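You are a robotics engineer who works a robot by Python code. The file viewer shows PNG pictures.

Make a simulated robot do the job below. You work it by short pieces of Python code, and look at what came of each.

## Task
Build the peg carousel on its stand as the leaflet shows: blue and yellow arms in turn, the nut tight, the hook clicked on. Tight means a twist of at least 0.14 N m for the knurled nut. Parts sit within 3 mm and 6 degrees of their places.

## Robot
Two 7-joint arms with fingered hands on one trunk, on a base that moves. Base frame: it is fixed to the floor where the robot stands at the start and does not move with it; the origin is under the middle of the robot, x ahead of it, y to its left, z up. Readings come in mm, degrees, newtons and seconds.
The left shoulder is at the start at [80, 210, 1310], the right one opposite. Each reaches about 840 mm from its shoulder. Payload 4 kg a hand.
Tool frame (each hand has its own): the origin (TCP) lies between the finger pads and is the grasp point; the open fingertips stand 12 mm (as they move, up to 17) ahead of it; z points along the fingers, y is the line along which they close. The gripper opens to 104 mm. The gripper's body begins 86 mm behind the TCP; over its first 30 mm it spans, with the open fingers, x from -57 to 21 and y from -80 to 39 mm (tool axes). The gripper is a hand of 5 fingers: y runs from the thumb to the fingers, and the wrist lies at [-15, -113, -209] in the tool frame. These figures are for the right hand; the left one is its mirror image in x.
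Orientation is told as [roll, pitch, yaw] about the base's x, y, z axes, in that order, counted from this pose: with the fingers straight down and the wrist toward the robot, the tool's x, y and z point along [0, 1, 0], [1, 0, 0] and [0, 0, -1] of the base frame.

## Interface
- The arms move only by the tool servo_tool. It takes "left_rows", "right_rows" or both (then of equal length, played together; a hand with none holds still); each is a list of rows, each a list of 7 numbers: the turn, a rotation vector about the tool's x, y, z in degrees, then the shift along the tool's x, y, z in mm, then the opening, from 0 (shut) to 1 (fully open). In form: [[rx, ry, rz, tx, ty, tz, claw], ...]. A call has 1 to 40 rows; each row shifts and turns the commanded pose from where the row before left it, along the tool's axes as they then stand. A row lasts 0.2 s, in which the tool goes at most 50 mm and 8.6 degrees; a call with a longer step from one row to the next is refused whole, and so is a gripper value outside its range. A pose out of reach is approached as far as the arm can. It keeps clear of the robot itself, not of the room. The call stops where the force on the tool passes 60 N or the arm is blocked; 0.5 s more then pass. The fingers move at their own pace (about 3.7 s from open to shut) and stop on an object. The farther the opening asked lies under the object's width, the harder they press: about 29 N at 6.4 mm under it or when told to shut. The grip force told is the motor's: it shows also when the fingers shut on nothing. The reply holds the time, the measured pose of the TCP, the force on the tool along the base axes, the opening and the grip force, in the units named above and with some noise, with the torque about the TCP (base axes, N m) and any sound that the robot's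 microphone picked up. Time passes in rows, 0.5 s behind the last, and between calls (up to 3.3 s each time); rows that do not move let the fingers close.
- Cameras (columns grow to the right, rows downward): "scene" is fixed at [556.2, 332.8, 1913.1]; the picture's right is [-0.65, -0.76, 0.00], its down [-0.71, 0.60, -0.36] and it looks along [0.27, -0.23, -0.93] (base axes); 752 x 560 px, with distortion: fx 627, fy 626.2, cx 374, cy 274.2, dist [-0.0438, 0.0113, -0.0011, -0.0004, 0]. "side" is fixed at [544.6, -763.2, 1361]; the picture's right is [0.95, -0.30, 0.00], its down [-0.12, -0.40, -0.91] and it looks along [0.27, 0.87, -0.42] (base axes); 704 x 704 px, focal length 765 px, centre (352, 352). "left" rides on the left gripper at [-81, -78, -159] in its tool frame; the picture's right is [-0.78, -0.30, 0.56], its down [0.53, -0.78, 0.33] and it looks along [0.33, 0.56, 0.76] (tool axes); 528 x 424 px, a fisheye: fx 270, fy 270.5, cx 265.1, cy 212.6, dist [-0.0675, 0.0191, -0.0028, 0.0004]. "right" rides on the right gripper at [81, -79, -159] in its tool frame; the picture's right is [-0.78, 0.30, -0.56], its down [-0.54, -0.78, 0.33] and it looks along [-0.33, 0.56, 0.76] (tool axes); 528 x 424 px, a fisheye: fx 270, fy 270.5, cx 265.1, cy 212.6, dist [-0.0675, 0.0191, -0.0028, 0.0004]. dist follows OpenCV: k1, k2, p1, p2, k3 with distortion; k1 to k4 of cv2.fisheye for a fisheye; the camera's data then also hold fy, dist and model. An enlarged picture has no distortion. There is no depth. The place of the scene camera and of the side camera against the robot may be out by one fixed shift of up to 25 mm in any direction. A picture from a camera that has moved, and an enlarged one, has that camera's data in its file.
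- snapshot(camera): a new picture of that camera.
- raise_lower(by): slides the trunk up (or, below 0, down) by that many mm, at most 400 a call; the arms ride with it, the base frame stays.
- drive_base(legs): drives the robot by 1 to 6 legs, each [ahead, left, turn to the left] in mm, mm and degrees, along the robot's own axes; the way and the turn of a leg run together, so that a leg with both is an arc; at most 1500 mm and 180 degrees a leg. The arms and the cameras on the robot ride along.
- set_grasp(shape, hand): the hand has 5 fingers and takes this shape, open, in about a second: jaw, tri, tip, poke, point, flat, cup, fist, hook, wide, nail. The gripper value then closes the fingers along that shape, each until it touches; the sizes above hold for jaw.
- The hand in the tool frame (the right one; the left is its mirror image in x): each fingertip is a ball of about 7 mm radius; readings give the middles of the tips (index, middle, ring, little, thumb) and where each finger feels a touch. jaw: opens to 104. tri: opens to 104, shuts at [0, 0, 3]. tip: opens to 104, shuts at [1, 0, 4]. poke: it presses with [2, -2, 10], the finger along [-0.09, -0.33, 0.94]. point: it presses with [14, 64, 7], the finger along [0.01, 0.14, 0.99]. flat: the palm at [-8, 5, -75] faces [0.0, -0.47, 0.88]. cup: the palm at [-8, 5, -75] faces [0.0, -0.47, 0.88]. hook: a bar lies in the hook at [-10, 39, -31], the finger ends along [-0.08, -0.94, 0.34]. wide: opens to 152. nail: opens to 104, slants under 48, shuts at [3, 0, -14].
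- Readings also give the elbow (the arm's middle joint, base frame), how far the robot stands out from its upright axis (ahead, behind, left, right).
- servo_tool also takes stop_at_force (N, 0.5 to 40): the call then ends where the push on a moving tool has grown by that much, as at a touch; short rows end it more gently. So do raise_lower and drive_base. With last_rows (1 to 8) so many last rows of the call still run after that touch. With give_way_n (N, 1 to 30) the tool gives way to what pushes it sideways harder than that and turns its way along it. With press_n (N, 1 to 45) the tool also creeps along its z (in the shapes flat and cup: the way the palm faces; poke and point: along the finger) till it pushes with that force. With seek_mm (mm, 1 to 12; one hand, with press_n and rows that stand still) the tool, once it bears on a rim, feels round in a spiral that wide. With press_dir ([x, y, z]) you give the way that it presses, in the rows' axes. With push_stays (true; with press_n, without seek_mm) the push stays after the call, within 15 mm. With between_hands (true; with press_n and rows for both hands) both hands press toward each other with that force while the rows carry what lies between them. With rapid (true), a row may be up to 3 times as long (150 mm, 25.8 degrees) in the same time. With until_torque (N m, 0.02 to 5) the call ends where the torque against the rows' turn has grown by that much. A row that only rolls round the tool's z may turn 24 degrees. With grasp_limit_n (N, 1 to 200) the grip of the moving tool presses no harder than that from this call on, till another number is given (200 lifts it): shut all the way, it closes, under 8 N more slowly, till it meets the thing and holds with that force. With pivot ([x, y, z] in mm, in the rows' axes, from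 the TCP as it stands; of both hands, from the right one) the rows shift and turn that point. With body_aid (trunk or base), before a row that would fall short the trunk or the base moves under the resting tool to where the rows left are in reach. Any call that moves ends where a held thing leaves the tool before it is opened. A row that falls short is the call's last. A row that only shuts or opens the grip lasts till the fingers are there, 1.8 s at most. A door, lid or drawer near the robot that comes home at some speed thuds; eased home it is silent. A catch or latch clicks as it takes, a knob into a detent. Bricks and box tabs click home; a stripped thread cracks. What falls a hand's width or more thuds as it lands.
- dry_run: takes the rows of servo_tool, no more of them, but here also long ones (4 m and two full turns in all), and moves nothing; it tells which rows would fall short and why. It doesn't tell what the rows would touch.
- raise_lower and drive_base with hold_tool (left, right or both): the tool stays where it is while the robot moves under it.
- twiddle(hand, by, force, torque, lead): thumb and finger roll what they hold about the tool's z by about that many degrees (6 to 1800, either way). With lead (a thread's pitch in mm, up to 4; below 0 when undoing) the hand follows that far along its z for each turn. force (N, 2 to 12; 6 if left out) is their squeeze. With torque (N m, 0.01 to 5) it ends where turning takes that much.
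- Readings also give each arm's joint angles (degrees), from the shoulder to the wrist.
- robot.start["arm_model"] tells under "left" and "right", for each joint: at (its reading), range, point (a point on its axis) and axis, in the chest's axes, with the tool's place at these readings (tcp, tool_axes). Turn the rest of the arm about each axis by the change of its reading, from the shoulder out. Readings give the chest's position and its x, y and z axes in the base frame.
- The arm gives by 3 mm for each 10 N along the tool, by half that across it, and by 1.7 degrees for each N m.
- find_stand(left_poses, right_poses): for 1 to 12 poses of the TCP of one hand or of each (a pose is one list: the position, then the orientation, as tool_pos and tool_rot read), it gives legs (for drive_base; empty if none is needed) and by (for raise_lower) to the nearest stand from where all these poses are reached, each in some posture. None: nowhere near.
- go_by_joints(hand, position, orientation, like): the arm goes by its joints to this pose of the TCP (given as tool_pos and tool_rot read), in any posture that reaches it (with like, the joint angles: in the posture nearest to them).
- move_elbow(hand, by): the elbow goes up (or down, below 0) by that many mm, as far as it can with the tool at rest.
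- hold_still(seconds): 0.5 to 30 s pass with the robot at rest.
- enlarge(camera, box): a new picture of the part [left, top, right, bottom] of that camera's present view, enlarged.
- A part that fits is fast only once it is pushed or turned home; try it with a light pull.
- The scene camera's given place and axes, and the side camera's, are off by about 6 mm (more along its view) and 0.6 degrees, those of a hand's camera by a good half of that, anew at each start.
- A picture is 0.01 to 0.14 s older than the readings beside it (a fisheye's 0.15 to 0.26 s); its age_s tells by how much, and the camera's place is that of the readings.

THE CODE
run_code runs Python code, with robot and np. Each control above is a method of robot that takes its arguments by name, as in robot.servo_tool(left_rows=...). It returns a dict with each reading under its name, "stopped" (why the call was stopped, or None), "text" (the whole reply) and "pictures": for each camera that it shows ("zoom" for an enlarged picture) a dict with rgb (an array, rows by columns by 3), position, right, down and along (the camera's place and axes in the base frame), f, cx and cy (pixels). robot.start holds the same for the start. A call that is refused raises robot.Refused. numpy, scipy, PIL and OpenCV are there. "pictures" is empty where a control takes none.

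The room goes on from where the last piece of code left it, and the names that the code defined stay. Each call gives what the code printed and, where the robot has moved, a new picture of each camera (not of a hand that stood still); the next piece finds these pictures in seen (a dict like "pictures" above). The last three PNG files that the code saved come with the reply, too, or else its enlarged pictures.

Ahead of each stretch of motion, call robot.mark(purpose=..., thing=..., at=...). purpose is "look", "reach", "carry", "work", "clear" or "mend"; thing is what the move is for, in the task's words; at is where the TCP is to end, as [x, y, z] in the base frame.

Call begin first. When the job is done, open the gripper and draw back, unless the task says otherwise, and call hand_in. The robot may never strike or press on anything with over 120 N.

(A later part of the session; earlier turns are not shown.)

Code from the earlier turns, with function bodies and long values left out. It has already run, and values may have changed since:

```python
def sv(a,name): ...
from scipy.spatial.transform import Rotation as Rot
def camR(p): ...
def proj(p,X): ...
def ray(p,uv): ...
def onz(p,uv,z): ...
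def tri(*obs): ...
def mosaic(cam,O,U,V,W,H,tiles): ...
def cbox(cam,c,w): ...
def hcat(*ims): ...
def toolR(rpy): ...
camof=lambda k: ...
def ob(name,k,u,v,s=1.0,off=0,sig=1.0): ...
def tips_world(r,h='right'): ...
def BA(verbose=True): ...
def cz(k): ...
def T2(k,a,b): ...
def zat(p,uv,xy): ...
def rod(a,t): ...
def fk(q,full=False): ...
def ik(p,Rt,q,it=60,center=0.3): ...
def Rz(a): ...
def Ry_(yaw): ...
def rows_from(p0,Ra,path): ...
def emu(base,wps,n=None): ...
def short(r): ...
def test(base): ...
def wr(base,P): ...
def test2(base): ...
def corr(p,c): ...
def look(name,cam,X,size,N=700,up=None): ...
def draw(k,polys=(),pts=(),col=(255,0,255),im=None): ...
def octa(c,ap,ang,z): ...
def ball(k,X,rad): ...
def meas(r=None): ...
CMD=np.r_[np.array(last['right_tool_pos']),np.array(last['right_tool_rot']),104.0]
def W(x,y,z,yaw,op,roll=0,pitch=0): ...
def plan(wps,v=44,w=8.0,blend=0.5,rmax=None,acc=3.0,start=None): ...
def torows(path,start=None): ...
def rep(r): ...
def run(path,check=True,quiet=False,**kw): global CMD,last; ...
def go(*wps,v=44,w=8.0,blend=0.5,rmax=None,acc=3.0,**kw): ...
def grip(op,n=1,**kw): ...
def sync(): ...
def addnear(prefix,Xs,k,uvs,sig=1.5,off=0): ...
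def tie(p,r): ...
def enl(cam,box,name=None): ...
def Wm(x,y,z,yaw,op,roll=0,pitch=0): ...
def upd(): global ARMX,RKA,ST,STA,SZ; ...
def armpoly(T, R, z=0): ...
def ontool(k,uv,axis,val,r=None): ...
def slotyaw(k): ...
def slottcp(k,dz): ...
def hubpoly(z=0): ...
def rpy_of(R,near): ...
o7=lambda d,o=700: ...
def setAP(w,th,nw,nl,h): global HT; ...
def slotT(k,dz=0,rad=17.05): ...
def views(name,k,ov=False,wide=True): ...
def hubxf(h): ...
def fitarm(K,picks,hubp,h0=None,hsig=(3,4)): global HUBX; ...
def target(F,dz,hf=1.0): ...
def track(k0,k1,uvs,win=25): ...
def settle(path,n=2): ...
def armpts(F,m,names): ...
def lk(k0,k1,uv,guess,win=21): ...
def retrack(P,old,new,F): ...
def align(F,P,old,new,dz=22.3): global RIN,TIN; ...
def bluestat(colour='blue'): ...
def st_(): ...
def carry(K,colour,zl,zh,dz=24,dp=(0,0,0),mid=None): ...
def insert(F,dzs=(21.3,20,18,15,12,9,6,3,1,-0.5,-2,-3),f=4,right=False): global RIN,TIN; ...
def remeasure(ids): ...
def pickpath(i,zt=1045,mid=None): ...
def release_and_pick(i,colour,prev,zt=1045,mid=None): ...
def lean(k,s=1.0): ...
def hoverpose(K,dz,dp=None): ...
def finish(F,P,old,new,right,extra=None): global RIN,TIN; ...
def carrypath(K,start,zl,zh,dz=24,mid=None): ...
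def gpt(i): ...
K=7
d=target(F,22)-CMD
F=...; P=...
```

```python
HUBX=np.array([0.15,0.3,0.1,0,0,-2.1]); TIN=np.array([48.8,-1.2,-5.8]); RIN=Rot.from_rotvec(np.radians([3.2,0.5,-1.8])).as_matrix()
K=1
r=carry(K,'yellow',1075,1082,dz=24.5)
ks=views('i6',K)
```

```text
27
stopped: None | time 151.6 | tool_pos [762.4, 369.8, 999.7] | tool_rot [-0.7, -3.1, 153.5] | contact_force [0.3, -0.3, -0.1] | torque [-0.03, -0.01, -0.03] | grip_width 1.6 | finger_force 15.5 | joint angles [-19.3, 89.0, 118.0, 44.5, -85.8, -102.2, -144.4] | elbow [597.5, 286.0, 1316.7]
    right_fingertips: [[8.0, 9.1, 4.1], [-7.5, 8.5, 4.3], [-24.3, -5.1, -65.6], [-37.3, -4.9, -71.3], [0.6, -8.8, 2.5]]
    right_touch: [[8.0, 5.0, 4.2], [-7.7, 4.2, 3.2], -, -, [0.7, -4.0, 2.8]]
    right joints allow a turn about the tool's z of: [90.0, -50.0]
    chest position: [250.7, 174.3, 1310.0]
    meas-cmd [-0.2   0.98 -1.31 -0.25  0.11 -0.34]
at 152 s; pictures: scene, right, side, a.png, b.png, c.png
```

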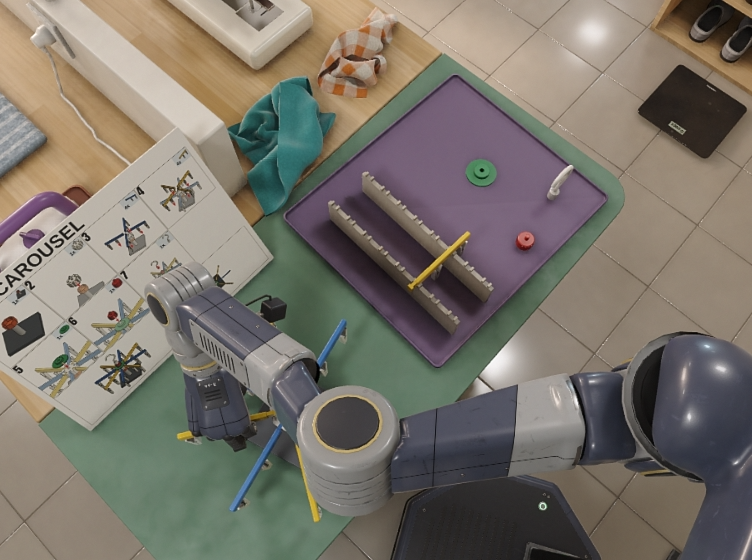

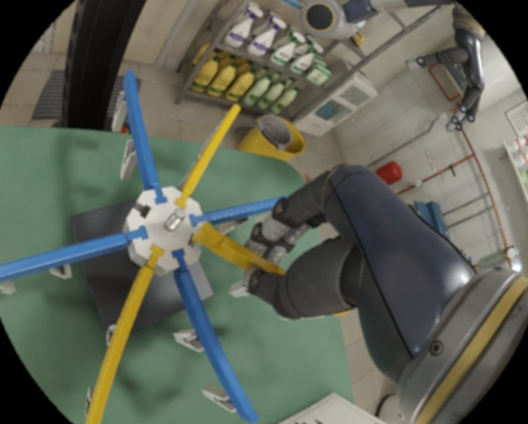

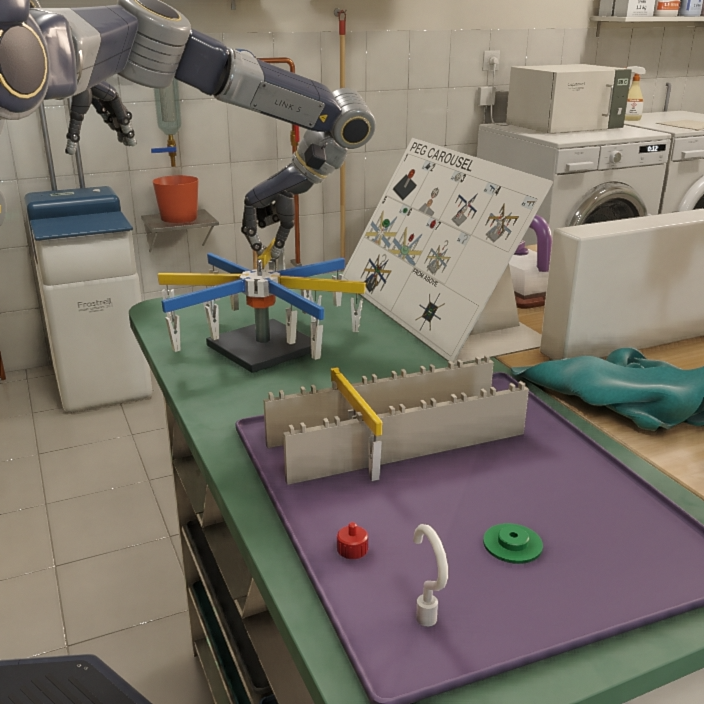

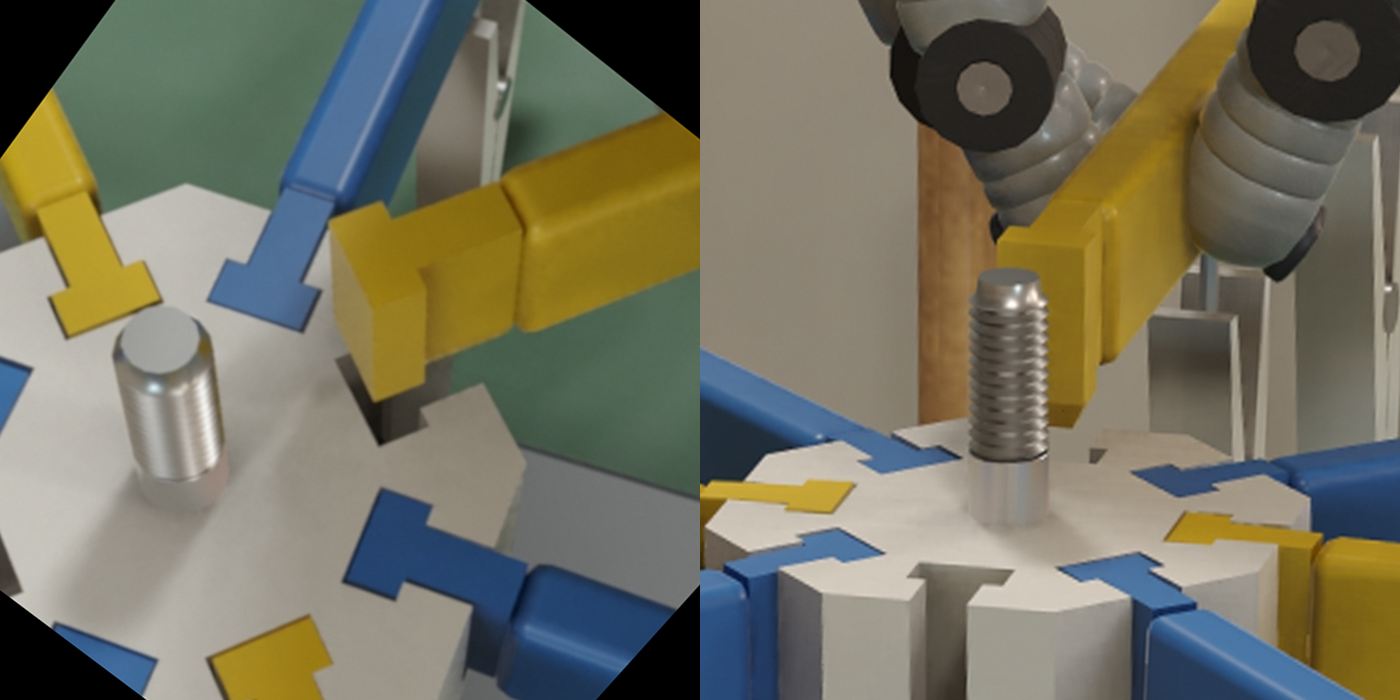

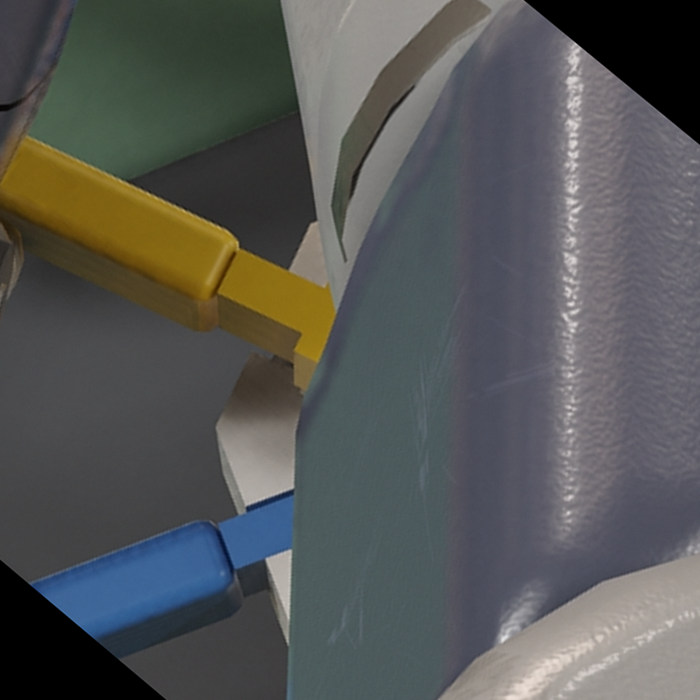

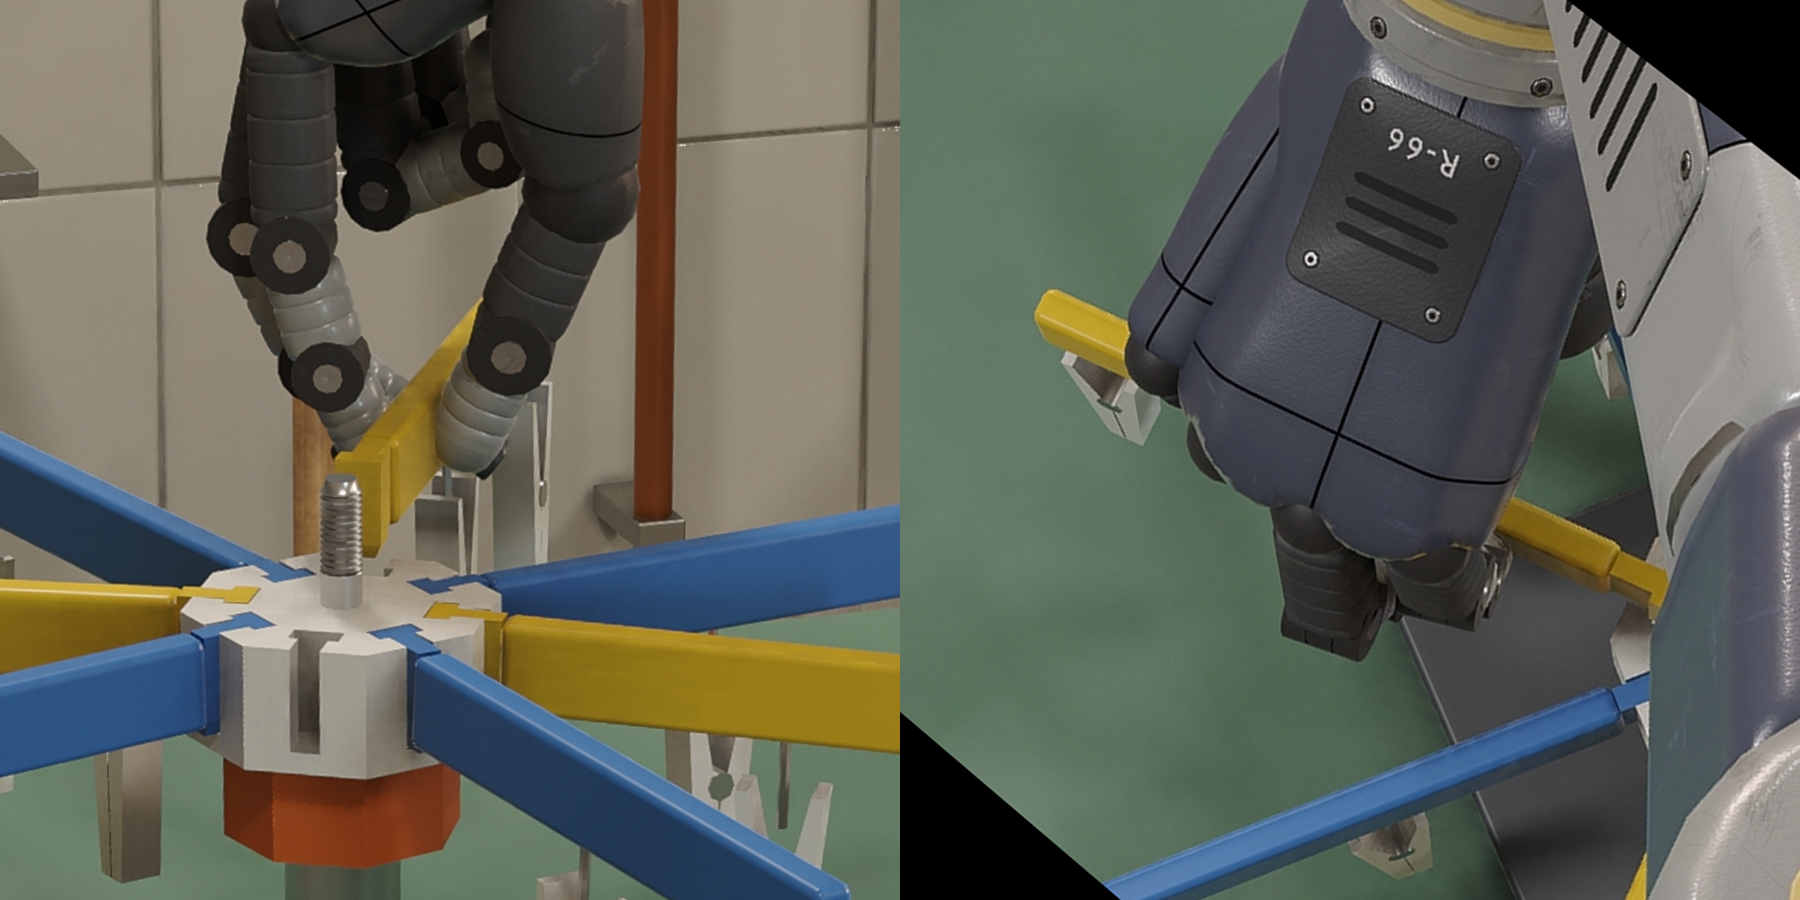

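```python
H5={'h5_sc':[(357,90),(540,172),(612,357),(529,538),(339,608),(155,526),(84,340),(168,159),(348,304)]}
P=({'i6_r':{'F+':(329,219),'F-':(371,305),'B-':(425,288),'B+':(383,201),'Fb-':(374,402),'N-':(520,230),'N+':(499,184),'Bb-':(424,382)},
 'i6_sd':o7({'F+':(996,241),'B+':(1009,226),'F-':(1085,247),'B-':(1097,232),'Fb-':(1083,406),'Bb-':(1095,390)}),
 'i6_sc':{'N+':(217,292),'N-':(238,249),'B+':(294,350)},
 'i6w_sc':{'tip':(145,302)}},
 {'i6_r':[(187,183),(526,466),(484,383),(381,446),(334,359),(382,488),(342,582),(309,615),(207,658),(304,332),(206,299),(162,339),(66,338),(33,368),(158,660)],
  'i6_sd':o7([(823,593),(911,601),(969,607),(1056,611),(1014,570),(919,564),(885,553),(1008,276),(1058,568),(961,457),(1130,472)]),
  'i6_sc':[(216,428)],**H5})
F=fitarm(1,*P)
d=target(F,22)-CMD; print(d)
if abs(d[:6]).max()<5: F,P=finish(F,P,'i6','i6b',False,H5)
```

```text
i6_r {'F+': [1.3, 1.1], 'F-': [1.2, 2.6], 'B-': [1.8, -0.6], 'B+': [0.8, -0.2], 'Fb-': [0.1, -0.0], 'N-': [-0.1, -1.9], 'N+': [-2.5, -0.1], 'Bb-': [0.2, 1.0]}
  i6_sd {'F+': [0.8, -1.5], 'B+': [0.6, -1.1], 'F-': [-2.8, -0.2], 'B-': [-2.2, 0.3], 'Fb-': [-0.4, 0.1], 'Bb-': [0.1, 1.0]}
  i6_sc {'N+': [2.6, -0.2], 'N-': [2.2, 2.0], 'B+': [-1.0, 0.5]}
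  i6w_sc {'tip': [1.9, -0.7]}
  hub i6_r [1.1 3.3 2.8 1.4 2.9 0.5 1.2 0.5 0.8 0.6 2.4 1.  0.4 0.9 1.6]
  hub i6_sd [0.6 1.3 3.7 1.4 0.4 1.8 1.5 1.8 1.3 2.2 0.5]
  hub i6_sc [0.6]
  hub h5_sc [1.  0.4 0.7 0.4 0.2 1.2 0.8 0.7 0.3]
in hand [50.72 -1.   -6.18  2.99 -0.28 -0.42] +- [0.21 0.16 0.23 0.3  0.32 0.22]
hub [ 0.22  0.27  0.05 -0.14  0.12 -2.11] +- [0.15 0.2  0.22 0.16 0.17 0.1 ]
{'right': array([ 0.95,  1.91,  0.39,  0.25, -0.1 , -0.35]), 'scene': array([ 0.02, -0.01,  0.04, -0.05,  0.02,  0.01]), 'side': array([-0.55, -0.02, -0.05,  0.02, -0.01,  0.02])}
T in slot frame (inward, y, down) [  0.35   1.08 -22.75] bottom [-0.05  1.08 -2.75] rot [-0.04 -1.17  1.74]
[-0.33  0.39 -1.79  1.17  0.06  1.68  0.  ]
stopped: None | time 153.1 | tool_pos [761.9, 369.3, 999.9] | tool_rot [0.7, -2.8, 155.2] | contact_force [-1.3, 0.2, -0.3] | torque [-0.02, 0.02, 0.0] | grip_width 1.6 | finger_force 15.1 | joint angles [-18.8, 88.1, 117.4, 41.6, -86.5, -103.2, -143.3] | elbow [599.9, 288.6, 1308.7]
    right_mean force: [0.19, -0.05, -0.32]
    right_fingertips: [[8.0, 9.1, 4.1], [-7.5, 8.5, 4.3], [-24.3, -5.1, -65.6], [-37.3, -4.9, -71.3], [0.6, -8.8, 2.5]]
    right_touch: [[7.9, 4.9, 4.2], [-8.1, 3.9, 2.8], -, -, [0.1, -3.9, 3.0]]
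    right joints allow a turn about the tool's z of: [90.0, -40.0]
    chest position: [250.7, 174.3, 1310.0]
    meas-cmd [-0.37  0.09  0.68 -0.02  0.35 -0.32]
  i6b_r {'F+': [5.1, 1.5], 'F-': [0.3, 2.4], 'B-': [1.2, -0.3], 'B+': [-0.1, -0.6], 'Fb-': [-0.3, -0.7], 'N-': [-1.0, -1.9], 'Bb-': [-0.3, 2.4]}
  i6b_sd {'B+': [-0.2, -0.9], 'F-': [-2.6, 0.3], 'B-': [0.1, -2.8], 'Fb-': [0.3, -0.0], 'Bb-': [-0.7, 1.6]}
  i6b_sc {'N+': [1.0, -0.5], 'N-': [0.2, 1.2]}
  i6bw_sc {'tip': [-1.1, -1.5]}
  hub i6b_r [1.6 3.5 1.4 1.8 3.  0.9 1.3 1.3 0.4 1.2 1.7 8.1 1.1 1.  1.2]
  hub i6b_sd [0.6 1.5 3.8 0.9 0.3 1.9 1.7 1.5 1.6 2.4 0.1]
  hub i6b_sc [1.3]
in hand [49.9  -0.9  -4.57  2.84 -1.06 -0.56] +- [0.22 0.17 0.24 0.34 0.35 0.25]
hub [ 0.26  0.35 -0.01 -0.32  0.15 -2.05] +- [0.17 0.23 0.24 0.21 0.21 0.15]
{'right': array([ 0.6 ,  0.97,  1.89, -0.3 , -0.02, -0.33]), 'scene': array([ 0.08, -0.  ,  0.01, -0.04,  0.01,  0.02]), 'side': array([-0.59, -0.02, -0.05,  0.07, -0.01,  0.01])}
T in slot frame (inward, y, down) [  0.21  -0.06 -22.69] bottom [-0.04 -0.07 -2.69] rot [ 0.05 -0.72 -0.09]
  i6b_r {'F+': [5.3, 1.5], 'F-': [0.5, 2.3], 'B-': [1.3, -0.4], 'B+': [0.0, -0.6], 'Fb-': [-0.2, -0.9], 'N-': [-0.9, -2.0], 'Bb-': [-0.2, 2.2]}
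  i6b_sd {'B+': [-0.1, -0.9], 'F-': [-2.5, 0.3], 'B-': [0.3, -2.8], 'Fb-': [0.4, 0.0], 'Bb-': [-0.7, 1.7]}
  i6b_sc {'N+': [1.5, -0.1], 'N-': [0.7, 1.7]}
  i6bw_sc {'tip': [-0.4, -1.6]}
  hub i6b_r [1.7 3.7 1.5 2.  3.  0.8 1.2 1.1 0.4 1.3 1.7 9.  0.9 0.8 1.3]
  hub i6b_sd [0.4 1.3 3.8 1.1 0.3 1.9 1.6 1.3 1.7 2.4 0.2]
  hub i6b_sc [0.4]
  hub h5_sc [0.8 0.4 0.7 0.4 0.2 1.1 0.8 0.7 0.4]
in hand [49.94 -0.89 -4.6   2.83 -0.94 -0.53] +- [0.22 0.17 0.23 0.33 0.34 0.24]
hub [ 0.21  0.24  0.05 -0.28  0.1  -2.12] +- [0.15 0.2  0.23 0.17 0.17 0.1 ]
{'right': array([ 0.63,  1.08,  1.76, -0.21, -0.05, -0.3 ]), 'scene': array([ 0.03,  0.  ,  0.02, -0.03,  0.01, -0.01]), 'side': array([-0.55, -0.03, -0.06,  0.06, -0.01,  0.03])}
T in slot frame (inward, y, down) [  0.12  -0.05 -22.64] bottom [-0.08 -0.05 -2.65] rot [ 0.01 -0.55 -0.13]
rest [ 0.08  0.03 -1.12  0.55 -0.   -0.15  0.  ] 15
stopped: None | time 156.0 | tool_pos [761.7, 369.8, 973.0] | tool_rot [1.3, -3.1, 155.1] | contact_force [1.5, 0.7, 2.3] | torque [-0.04, 0.01, 0.02] | grip_width 2.1 | finger_force 15.1 | joint angles [-17.1, 85.1, 119.2, 37.7, -86.9, -100.9, -142.2] | elbow [608.0, 282.6, 1295.0]
    right_fingertips: [[8.0, 9.1, 4.1], [-8.8, 9.1, 4.0], [-24.3, -5.1, -65.6], [-37.3, -4.9, -71.3], [0.6, -8.8, 2.5]]
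    right_touch: [[8.3, 4.3, 4.1], [-9.2, 4.9, 3.1], -, -, [-0.2, -4.7, 3.2]]
    right joints allow a turn about the tool's z of: [110.0, -40.0]
    chest position: [250.6, 174.2, 1309.8]
    meas-cmd [-0.6   0.68 -0.1   0.03  0.06 -0.27]
at 156 s; pictures: scene, right, side, c.png, a.png, b.png
```

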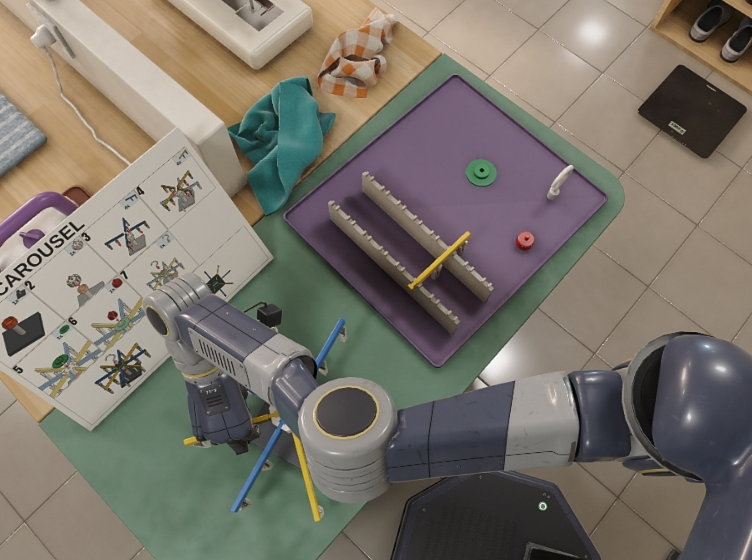

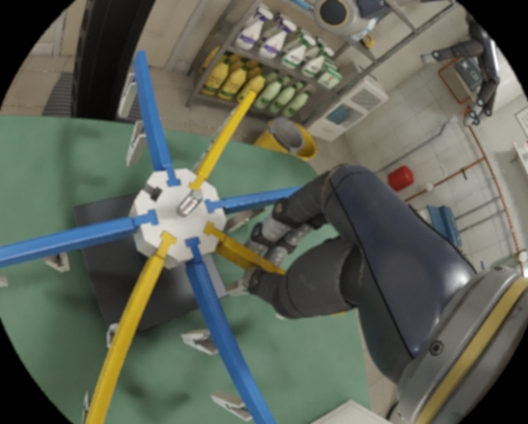

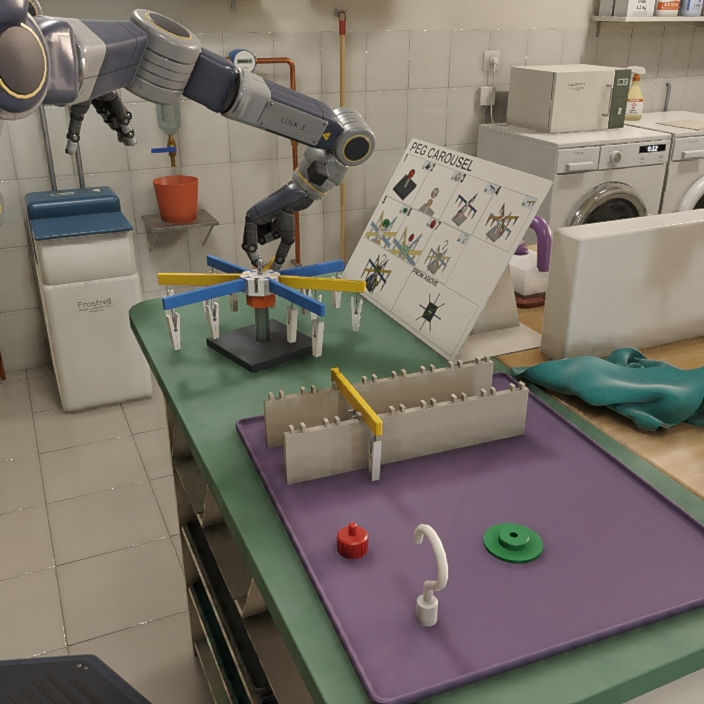

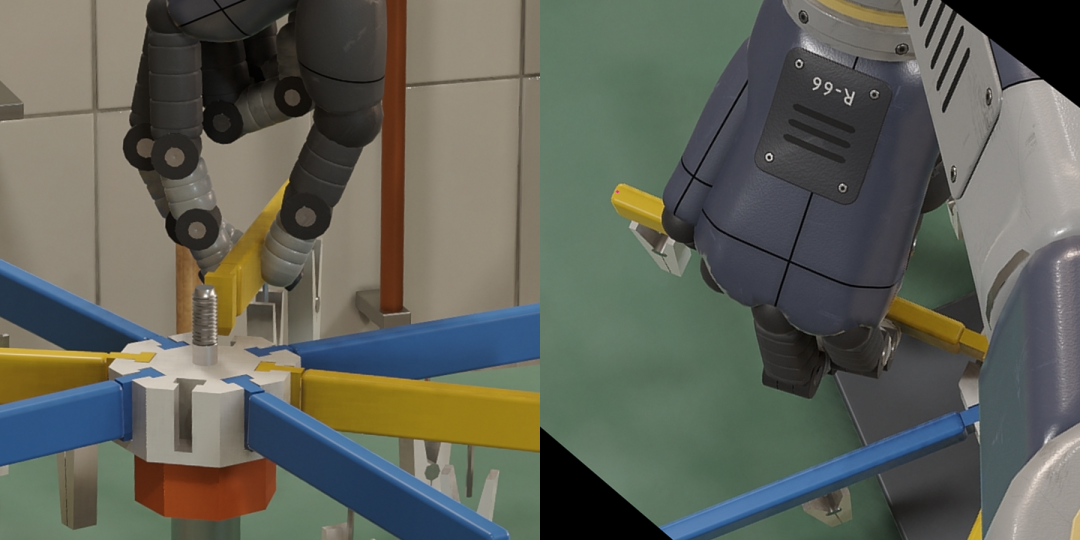

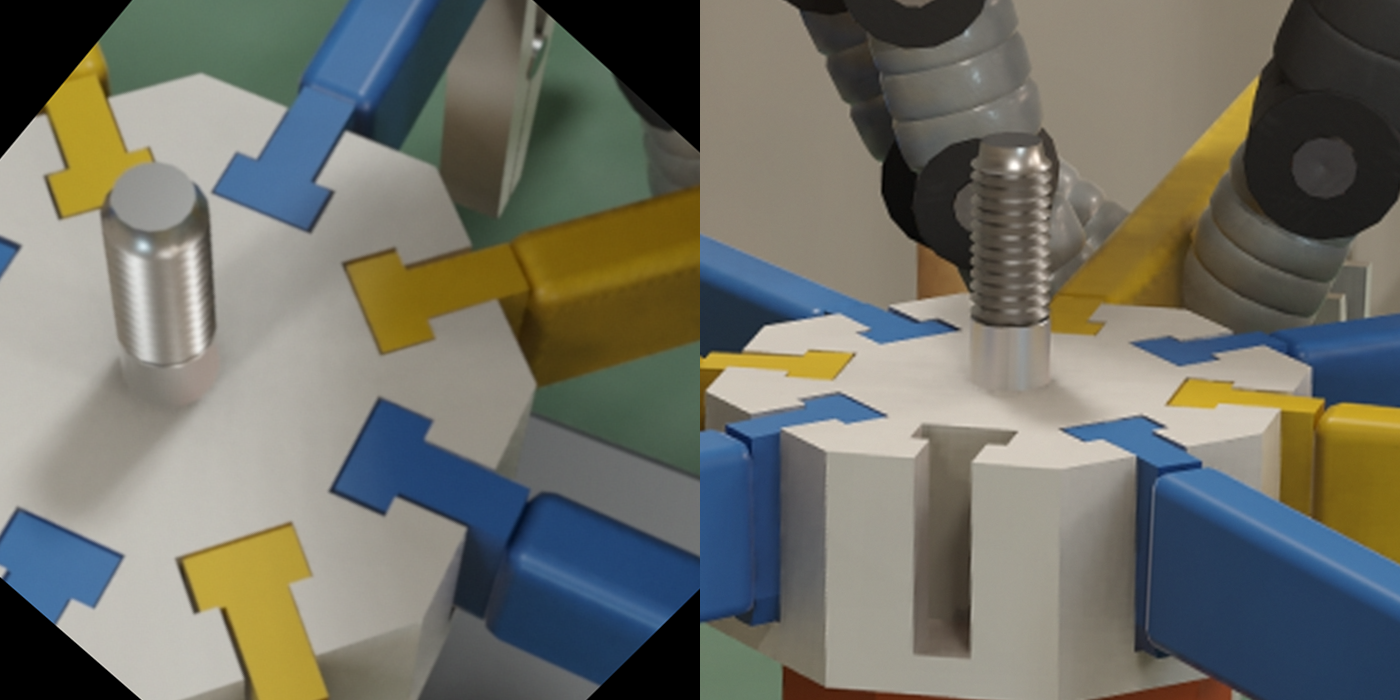

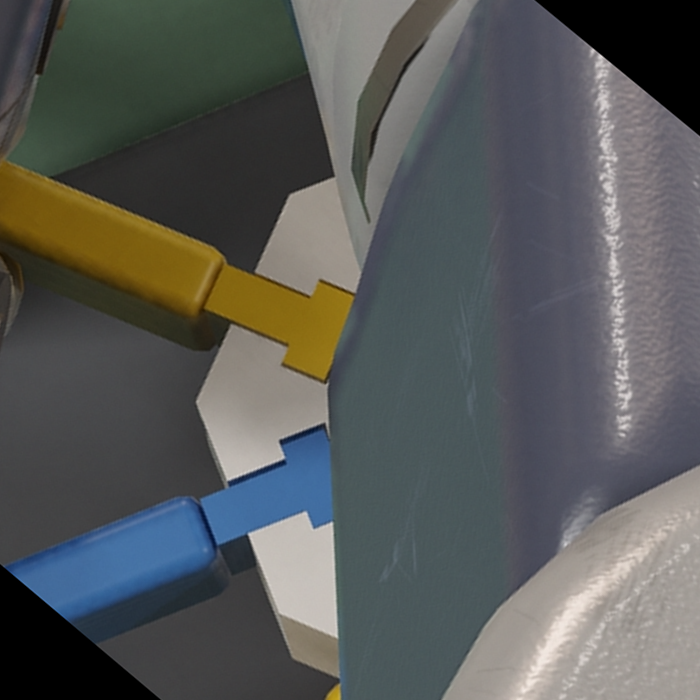

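```python
remeasure([2])
release_and_pick(2,'yellow','yellow arm',zt=1040)
```

```text
2 [-1.67 -0.56  0.  ]
open 12.8 0.1 [-0.2, 0.4, 0.5] None
off [ 1.56 -1.2  -0.96]
stopped: None | time 164.7 | tool_pos [775.8, -9.6, 942.9] | tool_rot [0.2, 0.0, 3.2] | contact_force [0.1, -0.2, -0.1] | torque [0.01, -0.02, -0.01] | grip_width 11.5 | finger_force 0.1 | joint angles [-0.1, 89.5, 130.1, 115.0, -27.5, -63.6, -114.4] | elbow [673.0, 218.7, 1318.6]
    right_fingertips: [[9.4, 14.4, 4.6], [-9.6, 14.4, 4.2], [-24.5, -7.3, -55.2], [-36.3, -7.7, -61.8], [-0.4, -13.4, 3.0]]
    right joints allow a turn about the tool's z of: [360.0, -110.0]
    chest position: [250.9, 172.9, 1310.1]
    meas-cmd [ 0.37 -0.52  1.6   0.2   0.   -0.07]
arm in tool [47.7  -0.94 -3.39]
stopped: None | time 166.2 | tool_pos [775.9, -9.5, 942.2] | tool_rot [0.2, 0.0, 3.3] | contact_force [0.8, -0.1, 0.7] | torque [-0.03, 0.0, 0.03] | grip_width 3.3 | finger_force 15.0 | joint angles [-0.2, 89.5, 130.2, 114.9, -27.4, -63.6, -114.4] | elbow [672.9, 217.0, 1319.9]
    right_mean force: [0.81, -0.04, 0.21]
    right_fingertips: [[9.4, 7.9, 4.1], [-9.7, 7.6, 4.5], [-24.4, -6.0, -60.9], [-36.0, -6.6, -66.9], [0.0, -9.6, 1.6]]
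    right_touch: [[9.2, 2.9, 3.4], [-9.4, 4.0, 4.4], -, -, [-0.1, -3.2, 2.2]]
    right joints allow a turn about the tool's z of: [360.0, -110.0]
    chest position: [251.0, 173.0, 1310.1]
    meas-cmd [ 0.47 -0.42  0.9   0.2   0.    0.03]
at 166 s; pictures: scene, right, side, a.png, b.png
```

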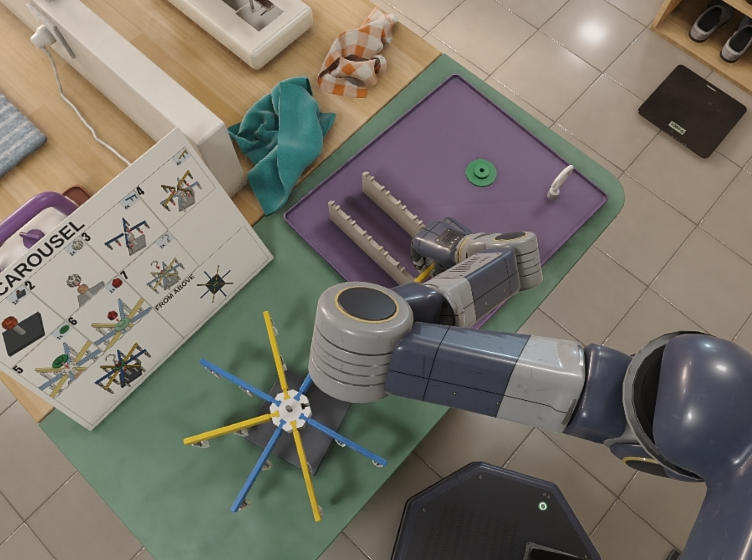

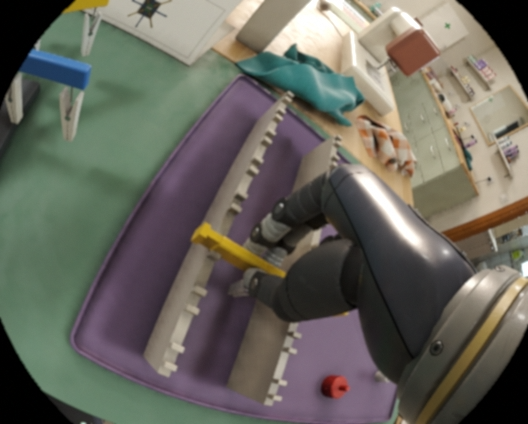

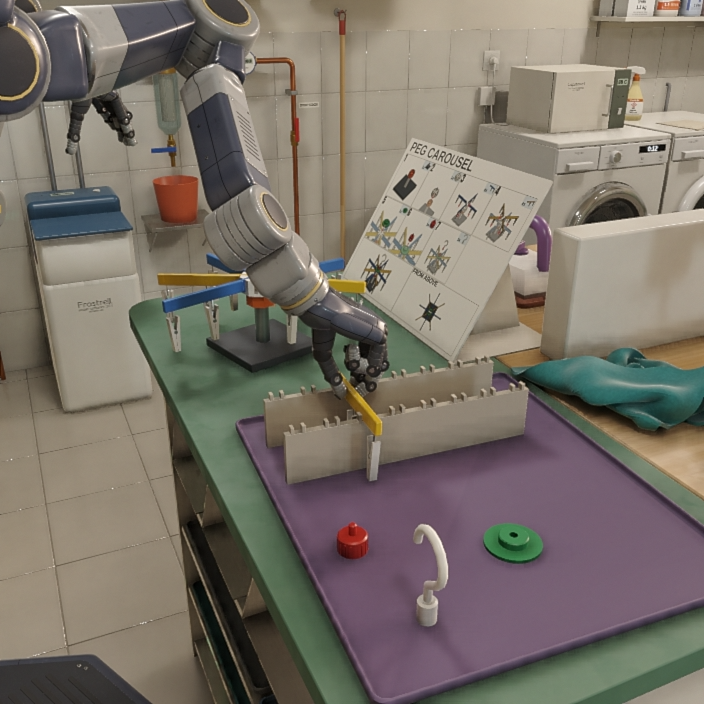

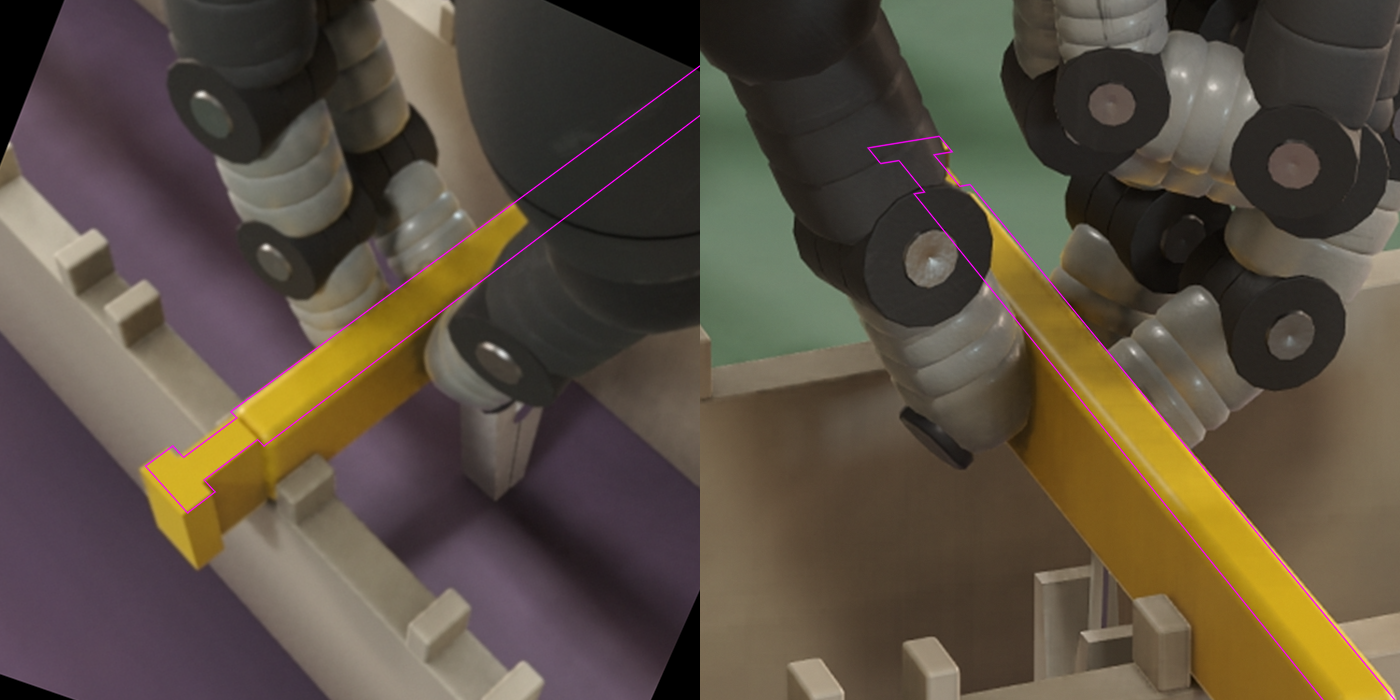

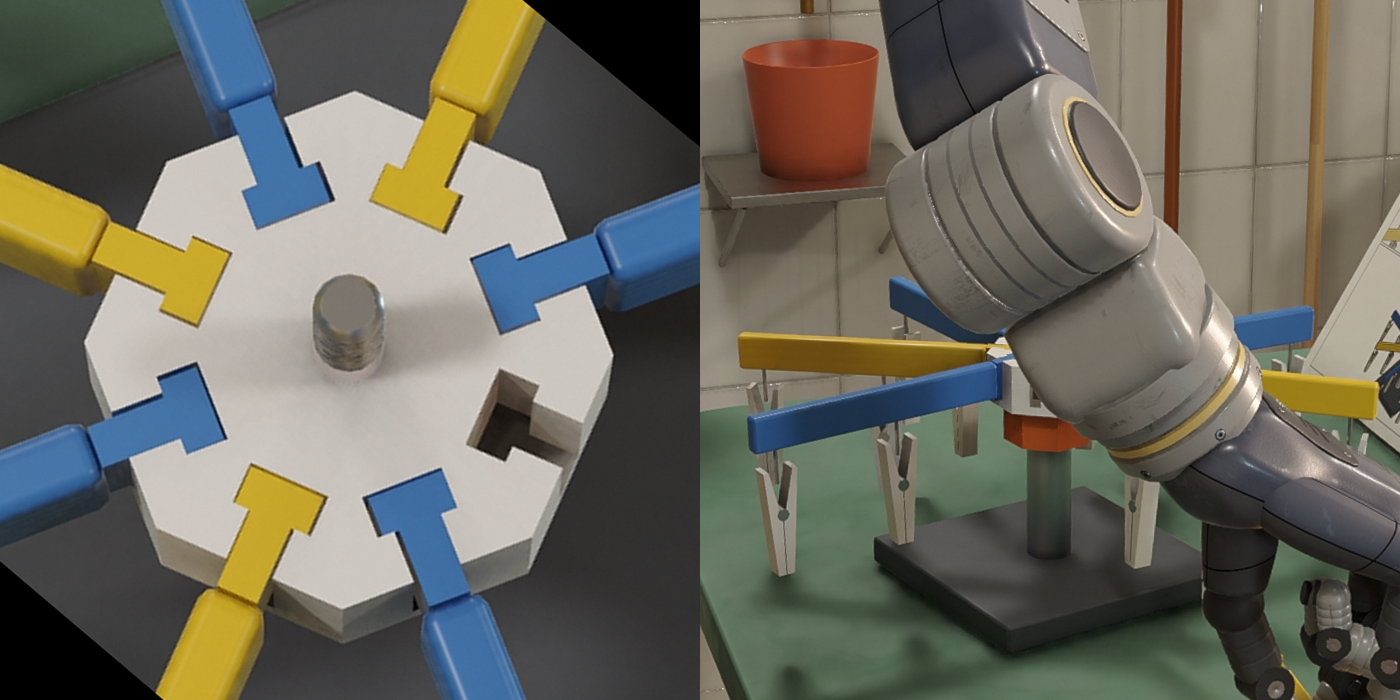

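```python
HUBX=np.array([0.1,0.15,0.05,0,0,-1.5]); TIN=np.array([48.6,-1.2,-5.0]); RIN=Rot.from_rotvec(np.radians([3.0,0.2,-1.0])).as_matrix()
K=5
r=carry(K,'yellow',1042,1038,dz=24.5)
ks=views('i7',K)
```

```text
13
stopped: None | time 171.3 | tool_pos [709.0, 247.8, 1000.9] | tool_rot [-0.4, -2.8, -25.0] | contact_force [1.1, 0.2, 0.6] | torque [0.05, -0.01, 0.01] | grip_width 2.7 | finger_force 15.7 | joint angles [-84.2, 58.9, 93.1, 109.8, -82.7, -64.7, 37.0] | elbow [294.6, 256.5, 1157.4]
    right_fingertips: [[8.5, 8.1, 3.6], [-9.7, 7.6, 4.5], [-24.8, -5.8, -65.2], [-36.4, -6.9, -70.5], [-1.6, -10.3, 3.3]]
    right_touch: [[7.9, 2.6, 4.4], [-9.0, 3.5, 3.5], -, -, [-0.7, -4.8, 3.4]]
    right joints allow a turn about the tool's z of: [150.0, -110.0]
    chest position: [249.6, 174.1, 1310.3]
    meas-cmd [-0.41 -0.48 -0.62 -0.23  0.2  -0.23]
at 171 s; pictures: scene, right, side, a.png, b.png, c.png
```

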